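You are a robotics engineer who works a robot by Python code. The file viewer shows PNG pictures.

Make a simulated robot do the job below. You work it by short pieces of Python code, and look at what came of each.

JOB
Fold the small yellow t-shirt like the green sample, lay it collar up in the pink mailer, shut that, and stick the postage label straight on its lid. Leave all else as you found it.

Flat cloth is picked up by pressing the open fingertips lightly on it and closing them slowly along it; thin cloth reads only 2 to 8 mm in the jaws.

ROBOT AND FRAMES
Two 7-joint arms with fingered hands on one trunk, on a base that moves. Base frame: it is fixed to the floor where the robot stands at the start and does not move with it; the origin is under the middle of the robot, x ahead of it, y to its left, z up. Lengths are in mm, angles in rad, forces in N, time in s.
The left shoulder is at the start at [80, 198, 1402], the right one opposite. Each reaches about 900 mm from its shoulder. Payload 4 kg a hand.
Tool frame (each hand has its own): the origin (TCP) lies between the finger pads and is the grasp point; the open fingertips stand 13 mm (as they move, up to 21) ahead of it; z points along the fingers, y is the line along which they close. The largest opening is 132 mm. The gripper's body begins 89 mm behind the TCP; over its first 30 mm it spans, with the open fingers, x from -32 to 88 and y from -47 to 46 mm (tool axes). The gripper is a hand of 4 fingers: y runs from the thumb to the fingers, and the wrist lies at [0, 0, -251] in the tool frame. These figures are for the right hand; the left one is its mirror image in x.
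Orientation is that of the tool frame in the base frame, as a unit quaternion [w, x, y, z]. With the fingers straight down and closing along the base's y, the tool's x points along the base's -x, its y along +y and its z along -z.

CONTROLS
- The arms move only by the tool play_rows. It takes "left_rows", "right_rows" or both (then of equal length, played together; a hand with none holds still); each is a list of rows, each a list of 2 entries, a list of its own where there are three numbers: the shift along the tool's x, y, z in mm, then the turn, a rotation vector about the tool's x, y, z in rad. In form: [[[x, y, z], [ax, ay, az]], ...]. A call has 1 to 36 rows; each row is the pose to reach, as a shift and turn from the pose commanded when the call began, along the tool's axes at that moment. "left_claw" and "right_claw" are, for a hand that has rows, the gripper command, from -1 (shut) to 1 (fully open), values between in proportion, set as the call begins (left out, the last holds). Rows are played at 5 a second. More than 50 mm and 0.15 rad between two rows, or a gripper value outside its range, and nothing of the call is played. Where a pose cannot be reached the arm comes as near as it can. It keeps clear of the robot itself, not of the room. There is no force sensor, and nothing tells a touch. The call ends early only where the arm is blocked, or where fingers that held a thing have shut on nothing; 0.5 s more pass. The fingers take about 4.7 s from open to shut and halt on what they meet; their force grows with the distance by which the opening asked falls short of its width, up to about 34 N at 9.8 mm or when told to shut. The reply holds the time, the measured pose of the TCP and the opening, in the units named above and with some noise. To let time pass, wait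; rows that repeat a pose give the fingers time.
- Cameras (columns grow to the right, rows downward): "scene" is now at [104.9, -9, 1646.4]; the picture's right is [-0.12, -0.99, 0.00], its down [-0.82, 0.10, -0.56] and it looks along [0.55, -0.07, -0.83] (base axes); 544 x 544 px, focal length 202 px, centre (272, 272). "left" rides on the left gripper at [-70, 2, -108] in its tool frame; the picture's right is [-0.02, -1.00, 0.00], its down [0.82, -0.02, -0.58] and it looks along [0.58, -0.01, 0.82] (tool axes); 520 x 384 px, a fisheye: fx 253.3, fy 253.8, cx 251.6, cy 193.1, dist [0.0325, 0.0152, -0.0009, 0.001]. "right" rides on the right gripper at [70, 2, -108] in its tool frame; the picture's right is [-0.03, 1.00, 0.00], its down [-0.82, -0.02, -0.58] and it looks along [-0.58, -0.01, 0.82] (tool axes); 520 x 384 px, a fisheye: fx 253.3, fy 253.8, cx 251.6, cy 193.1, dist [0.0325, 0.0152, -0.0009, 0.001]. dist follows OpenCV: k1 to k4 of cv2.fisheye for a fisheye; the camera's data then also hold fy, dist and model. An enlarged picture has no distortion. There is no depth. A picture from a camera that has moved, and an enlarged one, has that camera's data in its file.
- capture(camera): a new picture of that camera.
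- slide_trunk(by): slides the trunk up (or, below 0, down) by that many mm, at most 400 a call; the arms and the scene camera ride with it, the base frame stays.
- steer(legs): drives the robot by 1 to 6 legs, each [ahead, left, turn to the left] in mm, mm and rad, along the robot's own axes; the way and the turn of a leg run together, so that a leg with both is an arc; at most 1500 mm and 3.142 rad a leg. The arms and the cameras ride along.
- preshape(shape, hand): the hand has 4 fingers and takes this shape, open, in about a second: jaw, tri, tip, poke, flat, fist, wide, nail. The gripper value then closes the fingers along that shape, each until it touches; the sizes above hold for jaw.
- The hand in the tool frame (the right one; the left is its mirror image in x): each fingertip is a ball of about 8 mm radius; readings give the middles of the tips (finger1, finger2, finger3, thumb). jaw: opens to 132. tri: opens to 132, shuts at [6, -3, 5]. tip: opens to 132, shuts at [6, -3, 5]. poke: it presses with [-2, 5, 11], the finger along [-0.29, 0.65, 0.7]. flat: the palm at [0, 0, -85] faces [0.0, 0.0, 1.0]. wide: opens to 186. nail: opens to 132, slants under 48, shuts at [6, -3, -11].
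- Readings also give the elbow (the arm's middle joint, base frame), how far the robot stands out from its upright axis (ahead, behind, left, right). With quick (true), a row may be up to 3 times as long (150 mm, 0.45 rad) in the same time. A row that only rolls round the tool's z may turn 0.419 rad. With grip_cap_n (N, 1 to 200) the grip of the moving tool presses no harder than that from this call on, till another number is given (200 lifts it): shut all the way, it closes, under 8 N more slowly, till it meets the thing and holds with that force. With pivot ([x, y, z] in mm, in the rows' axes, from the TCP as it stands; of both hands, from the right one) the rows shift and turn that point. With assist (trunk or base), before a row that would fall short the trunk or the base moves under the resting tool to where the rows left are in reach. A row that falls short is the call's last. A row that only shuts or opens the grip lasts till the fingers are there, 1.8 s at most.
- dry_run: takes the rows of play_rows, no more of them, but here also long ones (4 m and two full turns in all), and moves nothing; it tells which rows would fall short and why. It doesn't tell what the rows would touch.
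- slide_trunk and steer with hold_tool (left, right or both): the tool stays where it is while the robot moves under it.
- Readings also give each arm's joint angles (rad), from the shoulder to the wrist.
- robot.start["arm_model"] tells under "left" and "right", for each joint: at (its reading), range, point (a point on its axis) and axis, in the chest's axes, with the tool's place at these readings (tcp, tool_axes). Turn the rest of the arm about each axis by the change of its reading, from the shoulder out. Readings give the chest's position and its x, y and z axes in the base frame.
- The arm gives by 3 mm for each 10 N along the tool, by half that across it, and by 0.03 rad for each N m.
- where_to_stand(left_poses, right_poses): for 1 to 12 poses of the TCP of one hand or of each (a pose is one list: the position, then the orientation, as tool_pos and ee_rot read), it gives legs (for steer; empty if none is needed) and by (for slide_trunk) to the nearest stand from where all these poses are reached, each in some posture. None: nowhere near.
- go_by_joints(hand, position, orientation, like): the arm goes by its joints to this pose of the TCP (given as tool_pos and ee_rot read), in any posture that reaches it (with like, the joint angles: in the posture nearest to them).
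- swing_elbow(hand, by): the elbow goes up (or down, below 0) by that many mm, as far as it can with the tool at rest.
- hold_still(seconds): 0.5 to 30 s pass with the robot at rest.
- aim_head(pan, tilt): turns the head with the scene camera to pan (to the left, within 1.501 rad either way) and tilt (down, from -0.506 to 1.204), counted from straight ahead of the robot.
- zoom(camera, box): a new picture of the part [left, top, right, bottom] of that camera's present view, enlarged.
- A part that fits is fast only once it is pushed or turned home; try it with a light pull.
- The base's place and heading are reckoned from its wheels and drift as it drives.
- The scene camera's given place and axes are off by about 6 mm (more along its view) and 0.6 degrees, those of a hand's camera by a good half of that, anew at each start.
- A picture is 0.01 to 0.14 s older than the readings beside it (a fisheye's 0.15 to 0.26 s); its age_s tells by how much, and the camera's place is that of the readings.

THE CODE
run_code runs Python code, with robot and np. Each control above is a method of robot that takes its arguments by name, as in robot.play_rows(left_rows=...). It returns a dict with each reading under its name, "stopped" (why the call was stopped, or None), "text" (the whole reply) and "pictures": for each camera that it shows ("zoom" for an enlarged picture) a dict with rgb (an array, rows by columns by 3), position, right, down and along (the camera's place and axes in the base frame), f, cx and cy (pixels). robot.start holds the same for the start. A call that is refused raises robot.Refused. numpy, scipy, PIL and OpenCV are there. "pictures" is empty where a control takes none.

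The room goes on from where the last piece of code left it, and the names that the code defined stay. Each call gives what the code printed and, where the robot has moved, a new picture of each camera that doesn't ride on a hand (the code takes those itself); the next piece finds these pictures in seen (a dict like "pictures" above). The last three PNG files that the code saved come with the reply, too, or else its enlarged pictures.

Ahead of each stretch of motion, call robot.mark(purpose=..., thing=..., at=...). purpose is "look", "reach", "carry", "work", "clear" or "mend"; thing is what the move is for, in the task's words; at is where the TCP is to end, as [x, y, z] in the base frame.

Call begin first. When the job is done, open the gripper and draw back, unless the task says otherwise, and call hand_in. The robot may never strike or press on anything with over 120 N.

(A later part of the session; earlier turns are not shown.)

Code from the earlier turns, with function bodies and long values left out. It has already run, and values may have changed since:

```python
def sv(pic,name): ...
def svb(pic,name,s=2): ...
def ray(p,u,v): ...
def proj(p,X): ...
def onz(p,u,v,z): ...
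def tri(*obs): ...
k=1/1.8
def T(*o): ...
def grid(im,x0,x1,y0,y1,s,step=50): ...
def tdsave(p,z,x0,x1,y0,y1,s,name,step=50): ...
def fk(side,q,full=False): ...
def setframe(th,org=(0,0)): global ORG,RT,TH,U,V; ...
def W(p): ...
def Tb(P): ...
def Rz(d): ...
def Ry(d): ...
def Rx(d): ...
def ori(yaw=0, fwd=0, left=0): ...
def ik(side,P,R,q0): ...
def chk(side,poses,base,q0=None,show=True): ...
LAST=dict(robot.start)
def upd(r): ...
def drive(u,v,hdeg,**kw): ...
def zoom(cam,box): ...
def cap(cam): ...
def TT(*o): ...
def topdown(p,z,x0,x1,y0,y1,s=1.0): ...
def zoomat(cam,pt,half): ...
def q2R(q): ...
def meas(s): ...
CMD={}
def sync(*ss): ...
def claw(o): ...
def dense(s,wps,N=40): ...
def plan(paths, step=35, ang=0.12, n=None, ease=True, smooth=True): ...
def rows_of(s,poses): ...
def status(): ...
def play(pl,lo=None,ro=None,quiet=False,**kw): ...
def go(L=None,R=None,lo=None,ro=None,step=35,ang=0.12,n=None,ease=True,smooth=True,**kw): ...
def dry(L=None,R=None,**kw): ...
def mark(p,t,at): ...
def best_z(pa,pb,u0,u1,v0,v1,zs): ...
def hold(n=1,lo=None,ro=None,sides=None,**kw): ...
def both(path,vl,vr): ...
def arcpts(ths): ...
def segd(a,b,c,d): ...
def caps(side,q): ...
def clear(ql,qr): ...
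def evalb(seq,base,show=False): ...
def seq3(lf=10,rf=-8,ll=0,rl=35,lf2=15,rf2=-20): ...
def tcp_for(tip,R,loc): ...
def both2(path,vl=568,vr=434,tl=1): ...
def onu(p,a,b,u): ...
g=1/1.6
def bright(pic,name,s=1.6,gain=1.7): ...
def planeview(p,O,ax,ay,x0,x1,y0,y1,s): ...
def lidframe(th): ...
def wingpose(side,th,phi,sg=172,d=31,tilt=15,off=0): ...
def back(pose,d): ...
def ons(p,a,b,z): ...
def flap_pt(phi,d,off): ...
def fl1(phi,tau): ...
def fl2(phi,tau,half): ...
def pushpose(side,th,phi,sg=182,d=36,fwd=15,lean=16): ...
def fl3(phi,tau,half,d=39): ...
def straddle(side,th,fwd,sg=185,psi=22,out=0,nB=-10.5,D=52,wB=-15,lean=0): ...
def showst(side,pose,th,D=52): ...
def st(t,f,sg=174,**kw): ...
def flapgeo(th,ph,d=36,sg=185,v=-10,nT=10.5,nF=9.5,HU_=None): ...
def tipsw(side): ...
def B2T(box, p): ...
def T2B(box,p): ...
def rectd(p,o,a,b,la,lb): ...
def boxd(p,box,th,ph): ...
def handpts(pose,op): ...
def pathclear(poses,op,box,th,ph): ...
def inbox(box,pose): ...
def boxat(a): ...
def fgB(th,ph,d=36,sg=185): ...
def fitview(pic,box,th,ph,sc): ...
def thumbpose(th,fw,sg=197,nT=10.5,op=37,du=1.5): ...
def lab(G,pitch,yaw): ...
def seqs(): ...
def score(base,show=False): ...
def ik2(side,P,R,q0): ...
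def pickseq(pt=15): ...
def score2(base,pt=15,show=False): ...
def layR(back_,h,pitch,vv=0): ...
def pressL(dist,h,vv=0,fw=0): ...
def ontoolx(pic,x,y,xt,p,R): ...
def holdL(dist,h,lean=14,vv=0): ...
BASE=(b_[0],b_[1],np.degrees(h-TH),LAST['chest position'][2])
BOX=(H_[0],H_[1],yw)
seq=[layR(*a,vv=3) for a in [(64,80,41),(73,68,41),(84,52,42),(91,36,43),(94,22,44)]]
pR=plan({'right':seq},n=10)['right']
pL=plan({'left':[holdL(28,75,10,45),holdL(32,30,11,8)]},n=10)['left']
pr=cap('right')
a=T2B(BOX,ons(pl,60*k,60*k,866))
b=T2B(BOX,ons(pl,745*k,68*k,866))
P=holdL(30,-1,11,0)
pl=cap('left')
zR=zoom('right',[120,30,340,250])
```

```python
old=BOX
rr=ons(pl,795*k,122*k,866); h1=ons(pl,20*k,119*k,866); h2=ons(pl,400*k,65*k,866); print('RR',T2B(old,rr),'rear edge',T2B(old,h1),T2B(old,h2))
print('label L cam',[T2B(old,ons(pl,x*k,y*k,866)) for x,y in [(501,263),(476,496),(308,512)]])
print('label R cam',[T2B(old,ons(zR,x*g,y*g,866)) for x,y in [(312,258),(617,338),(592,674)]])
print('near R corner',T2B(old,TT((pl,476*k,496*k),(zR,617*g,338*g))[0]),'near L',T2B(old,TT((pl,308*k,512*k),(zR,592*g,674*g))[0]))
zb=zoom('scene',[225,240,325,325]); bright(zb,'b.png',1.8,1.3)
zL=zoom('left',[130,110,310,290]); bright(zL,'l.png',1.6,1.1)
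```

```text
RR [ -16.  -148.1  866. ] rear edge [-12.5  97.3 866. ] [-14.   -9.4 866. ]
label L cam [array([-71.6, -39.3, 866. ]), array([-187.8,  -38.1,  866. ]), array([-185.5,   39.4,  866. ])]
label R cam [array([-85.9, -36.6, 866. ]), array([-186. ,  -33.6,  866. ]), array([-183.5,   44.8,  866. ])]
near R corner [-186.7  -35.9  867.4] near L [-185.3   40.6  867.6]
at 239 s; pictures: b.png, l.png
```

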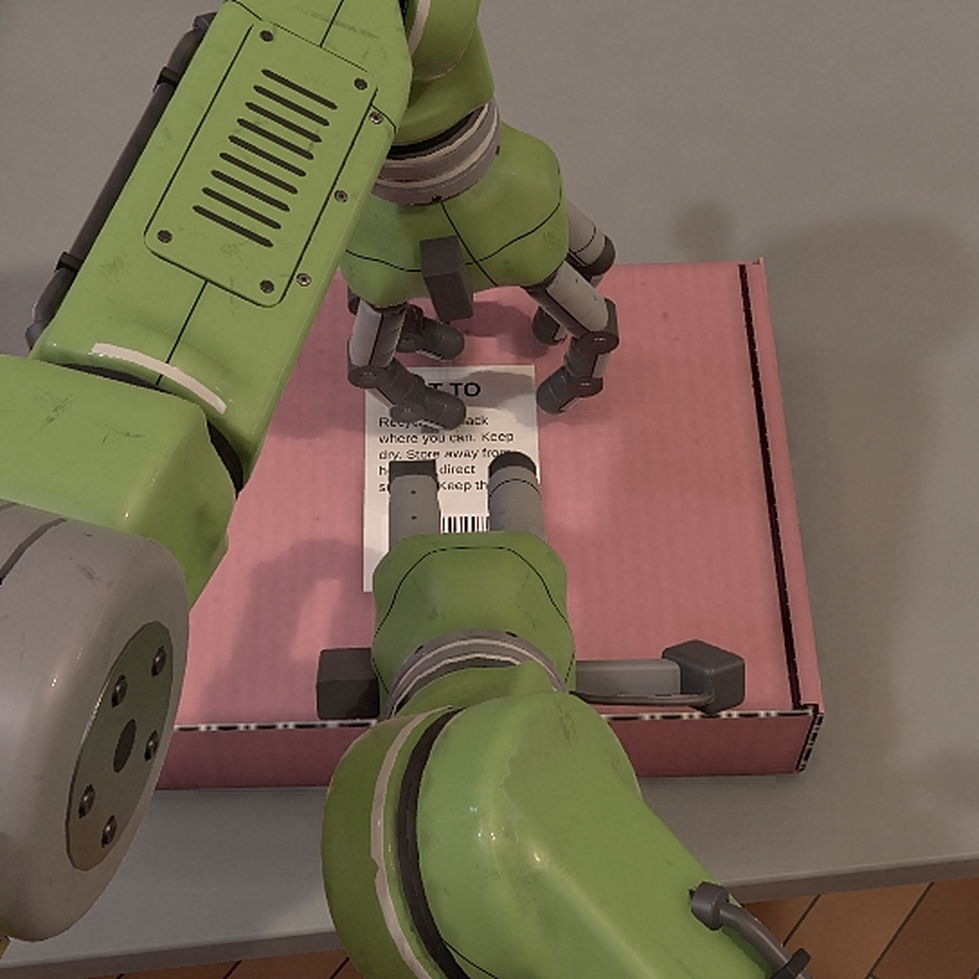

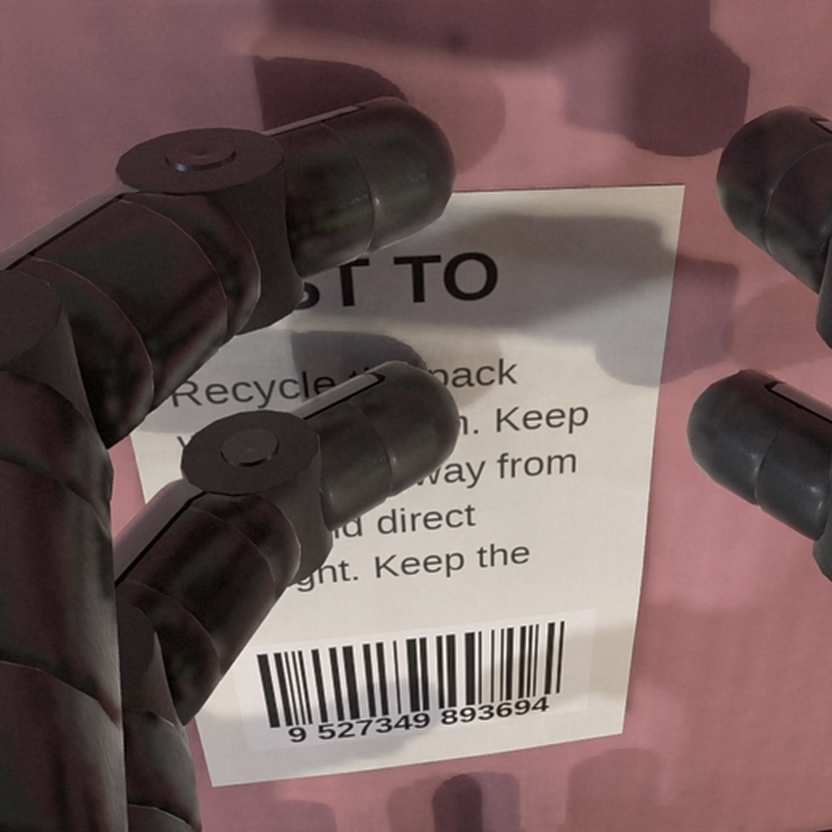

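```python
H_=B2T(old,[-14.5,0.5,0]); BOX=(H_[0],H_[1],old[2]-0.6); FARU=-56.5; ZS=866.2
def dab(d,h):
    R=ori(90,1,0); return inbox(BOX,(tcp_for([FARU-d,0,ZS+8+h],R,[0,0,5]),R))
pL0,RL0=CMD['left']
pL=plan({'left':[(pL0+[0,6,35],RL0),(np.array([630,130,985.]),ori(-3,8,-4)),(np.array([540,330,1040.]),ori(0,20,0))]},n=13)['left']
pR=plan({'right':[(np.array([548,-12,925.]),Rz(BOX[2])@ori(90,32,0)),dab(48,32),dab(39,10)]},n=10)['right']
pR=[CMD['right']]*3+pR
evalb(list(zip(pL,pR)),BASE,True)
```

```text
[648.3 -32.7 901.9] [536.8  -5.  908. ] err 0 0 clear 42 -0.42 0.63 0.46 0.48 2.75 1.83 -1.82 | -0.62 -0.56 0.70 1.62 2.23 1.35 0.39
[648.1 -23.6 924.8] [536.8  -5.  908. ] err 0 0 clear 46 -0.41 0.56 0.57 0.52 2.69 1.92 -1.86 | -0.62 -0.56 0.70 1.62 2.23 1.35 0.39
[646.2   1.9 943.4] [536.8  -5.  908. ] err 0 0 clear 50 -0.38 0.44 0.71 0.58 2.60 2.02 -1.91 | -0.62 -0.56 0.70 1.62 2.23 1.35 0.39
[642.4  39.  958.2] [538.2  -7.  913.1] err 0 0 clear 53 -0.34 0.31 0.85 0.64 2.53 2.10 -2.00 | -0.59 -0.56 0.74 1.61 2.26 1.43 0.30
[637.4  80.8 970.6] [541.7 -10.1 920.5] err 0 0 clear 60 -0.28 0.18 0.97 0.71 2.46 2.16 -2.09 | -0.54 -0.53 0.80 1.58 2.30 1.55 0.17
[631.6 120.5 981.9] [547.4 -12.  925. ] err 0 0 clear 77 -0.22 0.07 1.08 0.76 2.41 2.21 -2.17 | -0.49 -0.48 0.86 1.52 2.32 1.70 0.04
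[624.6 154.3 993.1] [555.5 -11.8 924.7] err 0 0 clear 102 -0.17 -0.03 1.16 0.82 2.38 2.24 -2.24 | -0.45 -0.41 0.90 1.42 2.33 1.82 -0.07
[ 614.3  187.6 1003.8] [567.2 -11.3 923.6] err 0 0 clear 121 -0.10 -0.13 1.24 0.89 2.36 2.25 -2.31 | -0.40 -0.31 0.92 1.30 2.34 1.94 -0.17
[ 601.   220.7 1013.8] [581.1 -10.7 921.6] err 0 0 clear 134 -0.04 -0.24 1.31 0.97 2.35 2.27 -2.37 | -0.36 -0.19 0.92 1.16 2.34 2.03 -0.25
[ 585.   253.7 1022.9] [595.5 -10.1 918.5] err 0 0 clear 163 0.04 -0.35 1.37 1.06 2.36 2.27 -2.44 | -0.33 -0.04 0.90 1.01 2.35 2.11 -0.32
[ 566.9  286.4 1031. ] [609.3  -9.7 914.1] err 0 0 clear 206 0.12 -0.46 1.41 1.15 2.38 2.27 -2.51 | -0.30 0.11 0.84 0.85 2.36 2.16 -0.37
[ 550.5  313.5 1036.9] [619.1  -9.8 905.6] err 0 0 clear 244 0.20 -0.54 1.44 1.23 2.40 2.26 -2.57 | -0.28 0.22 0.77 0.76 2.39 2.15 -0.37
[ 540.  330. 1040.] [624.6 -10.4 889.2] err 0 0 clear 252 0.26 -0.59 1.45 1.28 2.42 2.26 -2.61 | -0.28 0.26 0.70 0.74 2.43 2.08 -0.34
at 239 s; pictures: none, as the robot has not moved
```

```python
mark('work','postage label (press on)',dab(39,-3)[0])
play({'left':pL,'right':pR},lo=29,ro=42,grip_cap_n=200)
go(R=[dab(39,1),dab(39,-3)],n=4)
print([T2B(BOX,t) for t in tipsw('right')])
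pr=cap('right'); bright(pr,'r.png',1.8,1.1)
```

```text
t 242.3 rows 13
left at [ 539.5  329.3 1040.6] d [-0.5 -0.7  0.6] ang 0.3 open 29.4 tips [[-17.9, 22.1, 4.3], [18.4, 22.6, 4.7], [17.9, -23.5, 4.7], [-18.3, -23.1, 4.7]] q [0.255, -0.614, 1.464, 1.302, 2.403, 2.278, -2.623]
right at [624.9 -10.5 889.3] d [ 0.3 -0.1  0.1] ang 0.1 open 42.4 tips [[18.6, 29.1, 5.7], [-18.0, 29.3, 5.1], [-18.1, -28.8, 4.6], [18.9, -28.7, 5.4]] q [-0.279, 0.222, 0.738, 0.764, 2.414, 2.108, -0.351]
t 243.6 rows 4
left at [ 539.1  328.9 1040.6] d [-0.9 -1.1  0.6] ang 0.3 open 29.4 tips [[-17.9, 22.1, 4.3], [18.4, 22.6, 4.7], [17.9, -23.5, 4.7], [-18.3, -23.1, 4.7]] q [0.255, -0.611, 1.464, 1.299, 2.403, 2.278, -2.623]
right at [624.8 -10.5 879. ] d [ 0.2 -0.2  2.8] ang 0.2 open 42.9 tips [[18.6, 29.1, 5.7], [-18.0, 29.3, 5.1], [-18.1, -28.8, 4.6], [18.9, -28.7, 5.4]] q [-0.279, 0.236, 0.703, 0.761, 2.436, 2.068, -0.328]
[array([-124.3,  -18.7,  872.6]), array([-124.6,   17.9,  873.3]), array([-66.5,  18. , 875. ]), array([-66.5, -19. , 874.2])]
at 244 s; pictures: scene, r.png
```

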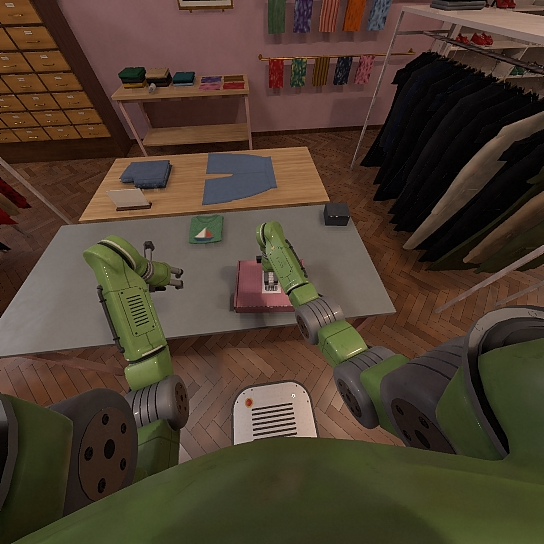

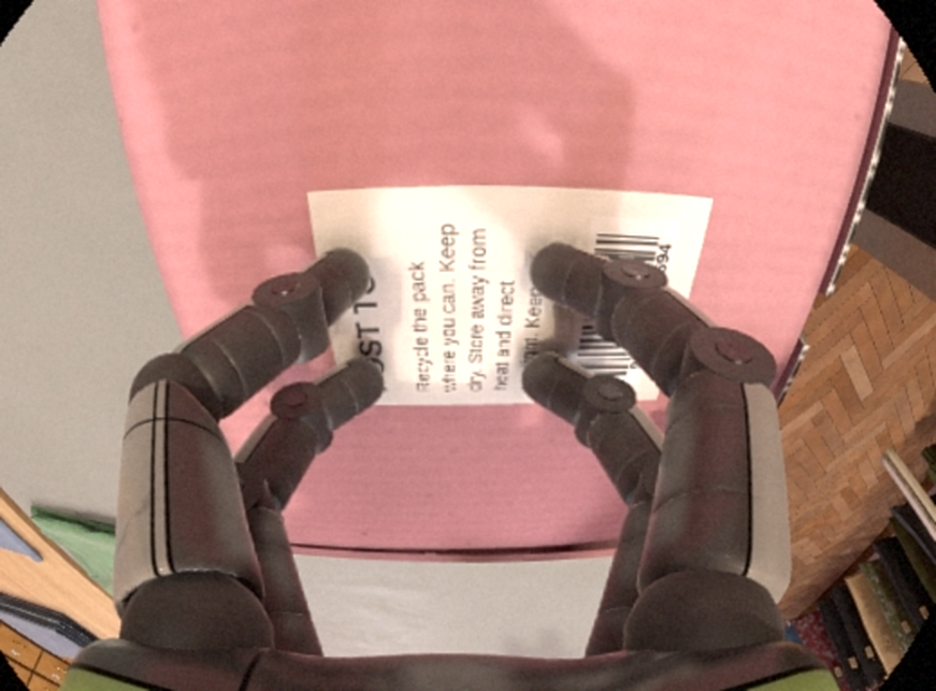

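```python
def dab(d,h,fw=1.6):
    R=ori(90,fw,0); return inbox(BOX,(tcp_for([FARU-d,0,ZS+8+h],R,[0,0,5]),R))
for d0,d1,hh in [(39,58.5,-3.8),(58.5,78,-4.2)]:
    mark('work','postage label (press on)',dab(d1,hh)[0])
    play({'right':[dab(d0,4),dab((d0+d1)/2,8),dab(d1,5),dab(d1,0),dab(d1,hh),dab(d1,hh)]})
    print([T2B(BOX,t) for t in tipsw('right')])
zR=zoom('right',[150,60,430,260]); bright(zR,'r.png',1.8,1.1)
```

```text
t 245.3 rows 6
left at [ 539.7  329.  1040.4] d [-0.3 -1.   0.4] ang 0.3 open 29.4 tips [[-17.9, 22.1, 4.3], [18.4, 22.6, 4.7], [17.9, -23.5, 4.7], [-18.3, -23.1, 4.7]] q [0.253, -0.609, 1.463, 1.299, 2.403, 2.276, -2.621]
right at [605.7  -8.9 878.8] d [ 0.6 -0.3  3.4] ang 0.2 open 42.4 tips [[18.6, 29.1, 5.7], [-18.0, 29.3, 5.1], [-18.1, -28.8, 4.6], [18.9, -28.7, 5.4]] q [-0.295, 0.129, 0.764, 0.838, 2.414, 2.101, -0.332]
[array([-143.4,  -18.8,  872.2]), array([-143.7,   17.8,  872.8]), array([-85.7,  18. , 875.1]), array([-85.7, -19. , 874.3])]
t 246.7 rows 6
left at [ 539.3  328.7 1040.7] d [-0.7 -1.3  0.7] ang 0.3 open 29.4 tips [[-17.9, 22.1, 4.3], [18.4, 22.6, 4.7], [17.9, -23.5, 4.7], [-18.3, -23.1, 4.7]] q [0.253, -0.609, 1.463, 1.299, 2.403, 2.276, -2.621]
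right at [585.9  -6.9 878.6] d [ 0.2 -0.   3.6] ang 0.3 open 42.1 tips [[18.6, 29.1, 5.7], [-18.3, 30.3, 5.2], [-17.6, -28.9, 6.4], [18.9, -28.7, 5.4]] q [-0.309, 0.045, 0.812, 0.897, 2.398, 2.136, -0.339]
[array([-163.4,  -18.6,  871.9]), array([-164.6,   18.3,  872.6]), array([-105.4,   17.7,  873.2]), array([-105.6,  -18.9,  874. ])]
at 247 s; pictures: scene, r.png
```

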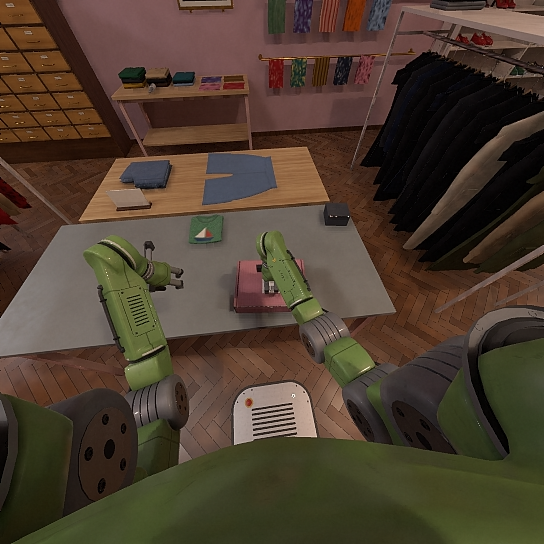

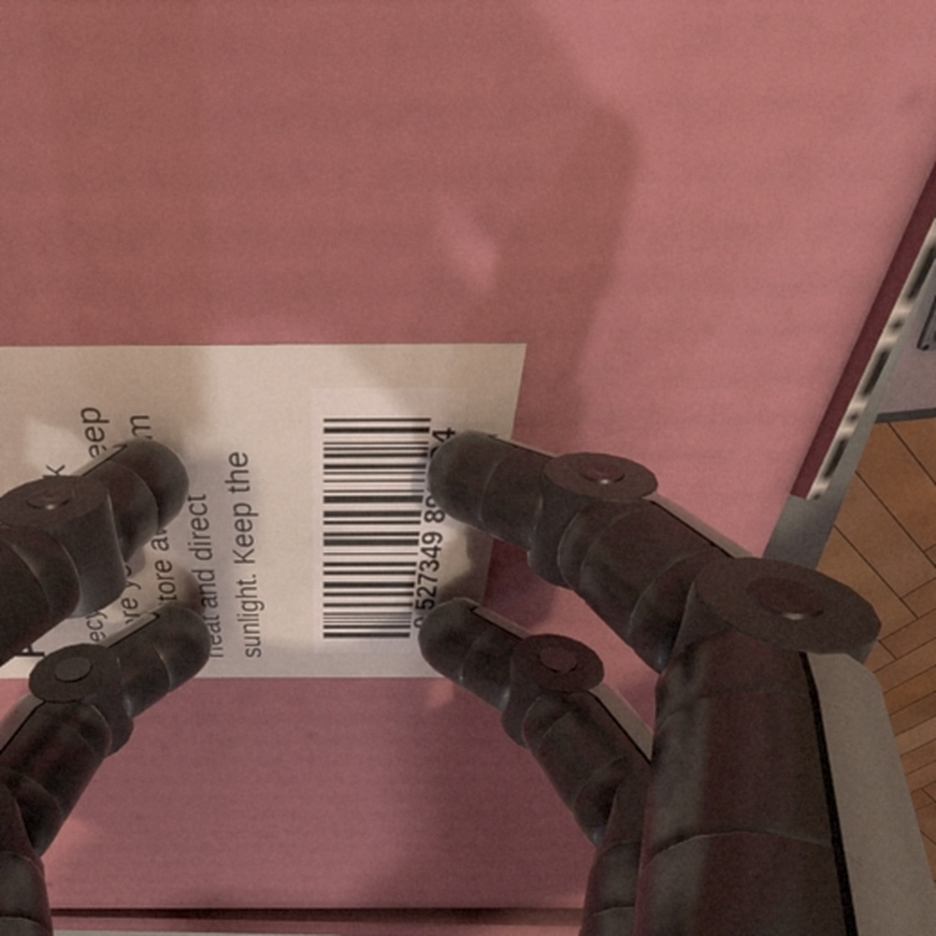

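```python
p,R=CMD['right']
park=(np.array([520,-290,1030.]),ori(90,18,0))
mark('clear','mailer',park[0])
pR=plan({'right':[(p+[0,0,45],R),(np.array([565,-130,985.]),ori(88,8,0)),park]},n=12)['right']
play({'right':pR,'left':[CMD['left']]*12},lo=132,ro=132)
zb=zoom('scene',[225,245,320,325]); bright(zb,'b.png',1.8,1.3)
pr=cap('right'); bright(pr,'r.png',1.8,1.1)
pl=cap('left'); bright(pl,'l.png',1.8,1.1)
```

```text
t 250.2 rows 12
left at [ 540.2  329.3 1039.9] d [ 0.2 -0.7 -0.1] ang 0.4 open 131.0 tips [[-18.5, 74.6, 5.4], [18.0, 73.9, 5.0], [17.7, -73.6, 4.7], [-17.2, -73.6, 5.0]] q [0.257, -0.606, 1.461, 1.295, 2.405, 2.274, -2.623]
right at [ 519.6 -290.7 1029.6] d [-0.4 -0.7 -0.4] ang 0.2 open 132.0 tips [[18.0, 74.5, 5.2], [-17.9, 74.4, 6.0], [-17.4, -73.8, 5.3], [19.3, -74.2, 6.5]] q [0.433, -0.55, 1.384, 1.318, 2.384, 2.374, -1.26]
at 250 s; pictures: scene, b.png, r.png, l.png
```

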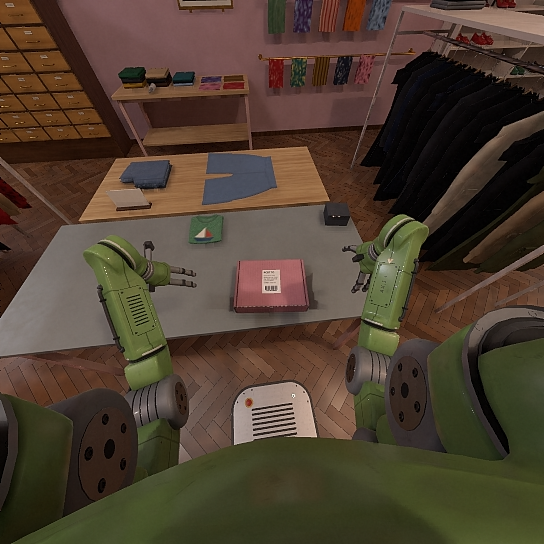

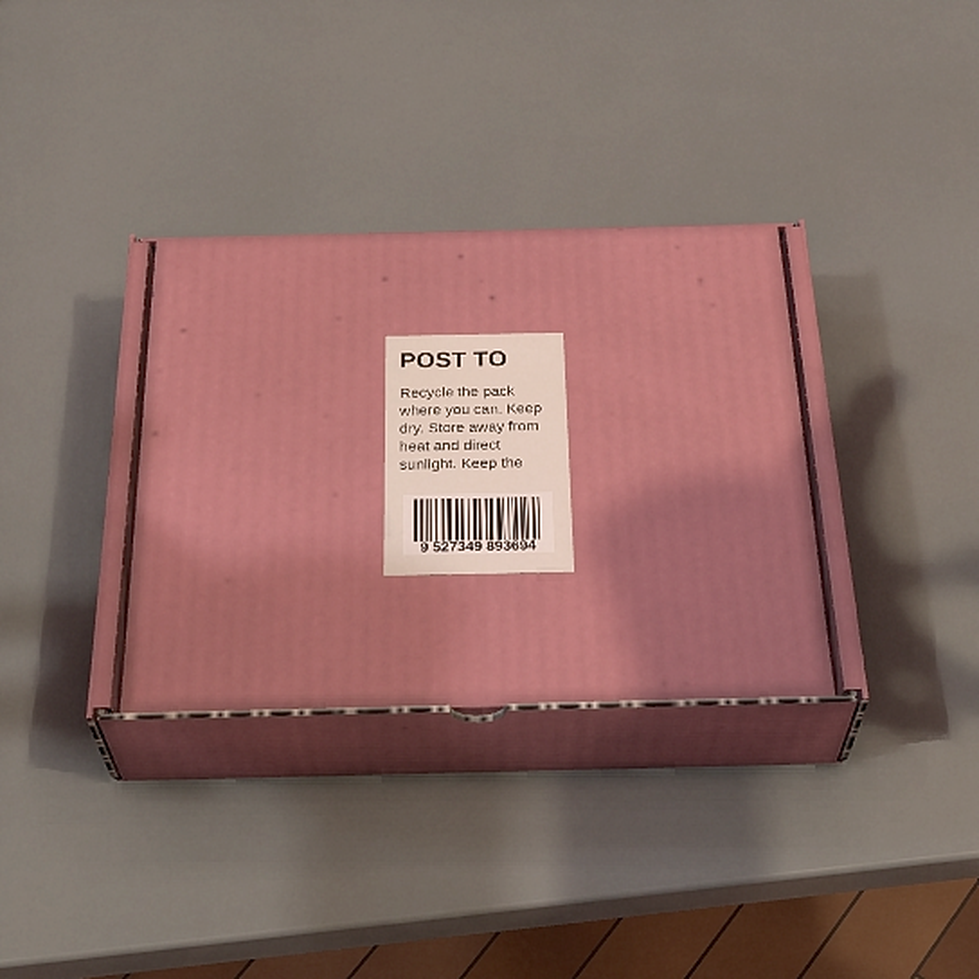

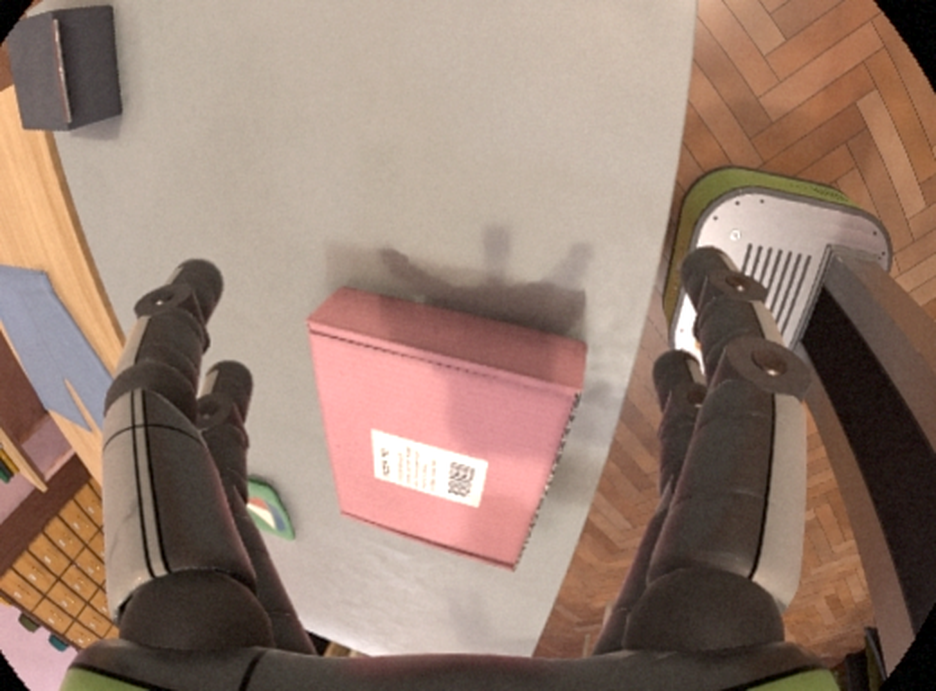

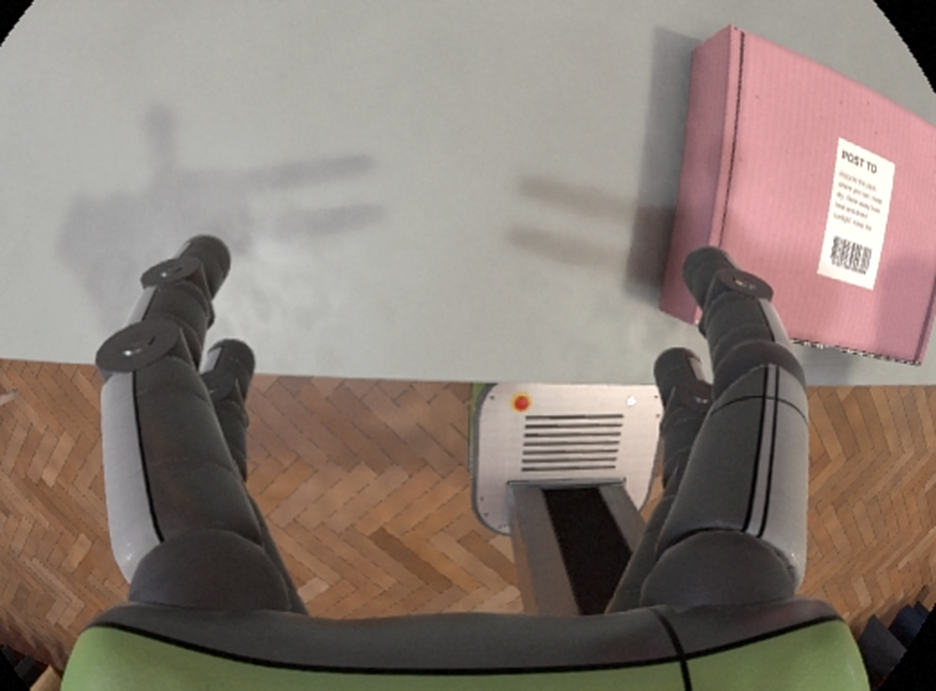

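```python
cs=[ons(zb,x*k,y*k,866) for x,y in [(86,718),(869,699),(804,221),(131,236)]]
lb=[ons(zb,x*k,y*k,865) for x,y in [(383,576),(574,571),(565,333),(386,337)]]
def yaws(c): return np.round([np.degrees(np.arctan2(-(c[0]-c[1])[0],(c[0]-c[1])[1])),np.degrees(np.arctan2(-(c[3]-c[2])[0],(c[3]-c[2])[1])),np.degrees(np.arctan2((c[3]-c[0])[1],(c[3]-c[0])[0])),np.degrees(np.arctan2((c[2]-c[1])[1],(c[2]-c[1])[0]))],1)
print('box',np.mean(cs,0),yaws(cs)); print('label',np.mean(lb,0),yaws(lb))
zR=zoom('right',[190,215,290,300]); bright(zR,'r.png',1.6,1.1)
s0=robot.start['pictures']['scene']; s1=cap('scene')
tdsave(s0,802,380,1200,-600,700,0.7,'t0.png',100); tdsave(s1,802,380,1200,-600,700,0.7,'t1.png',100)
```

```text
box [607.4 -10.9 866. ] [-5.2 -5.1 -5.6 -5.5]
label [608.1 -12.7 865. ] [-5.  -5.2 -5.8 -6.2]
at 250 s; pictures: r.png, t0.png, t1.png
```

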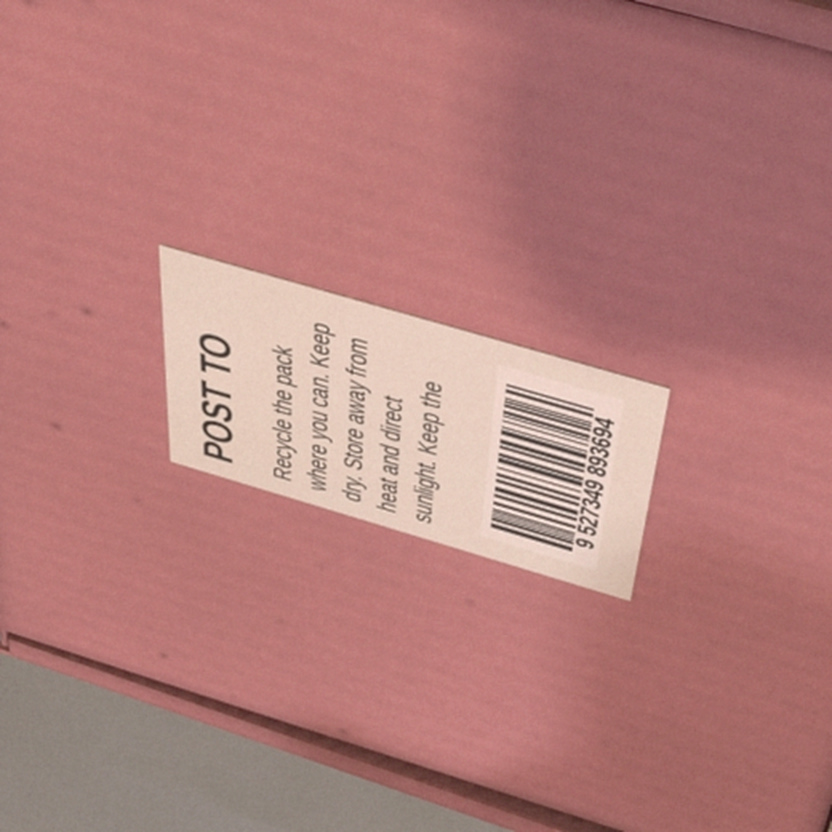

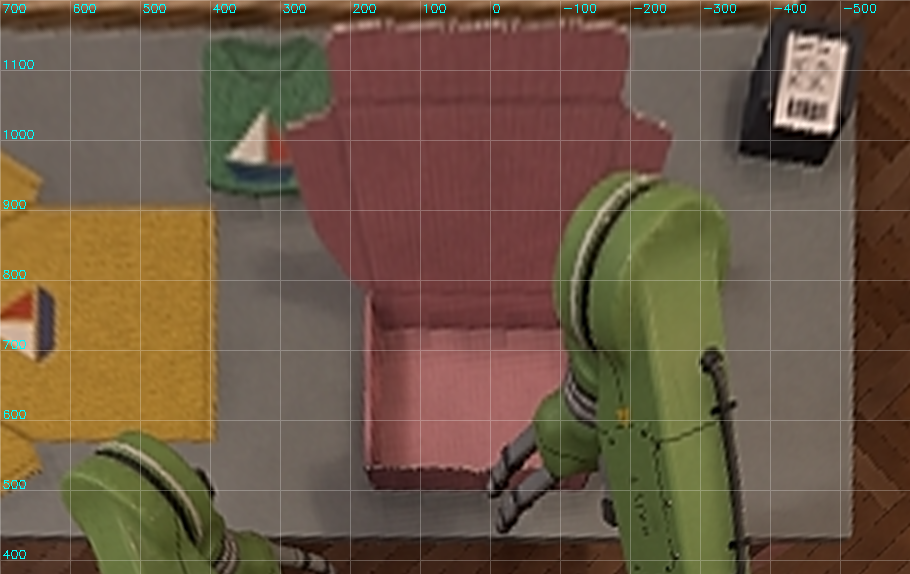

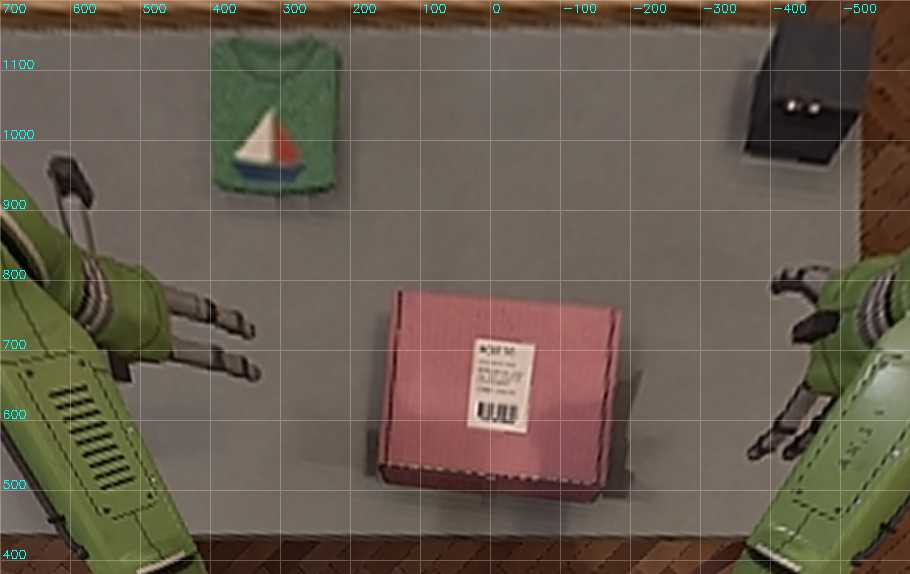

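Request:
hand_in()

```text
Handed in.
```

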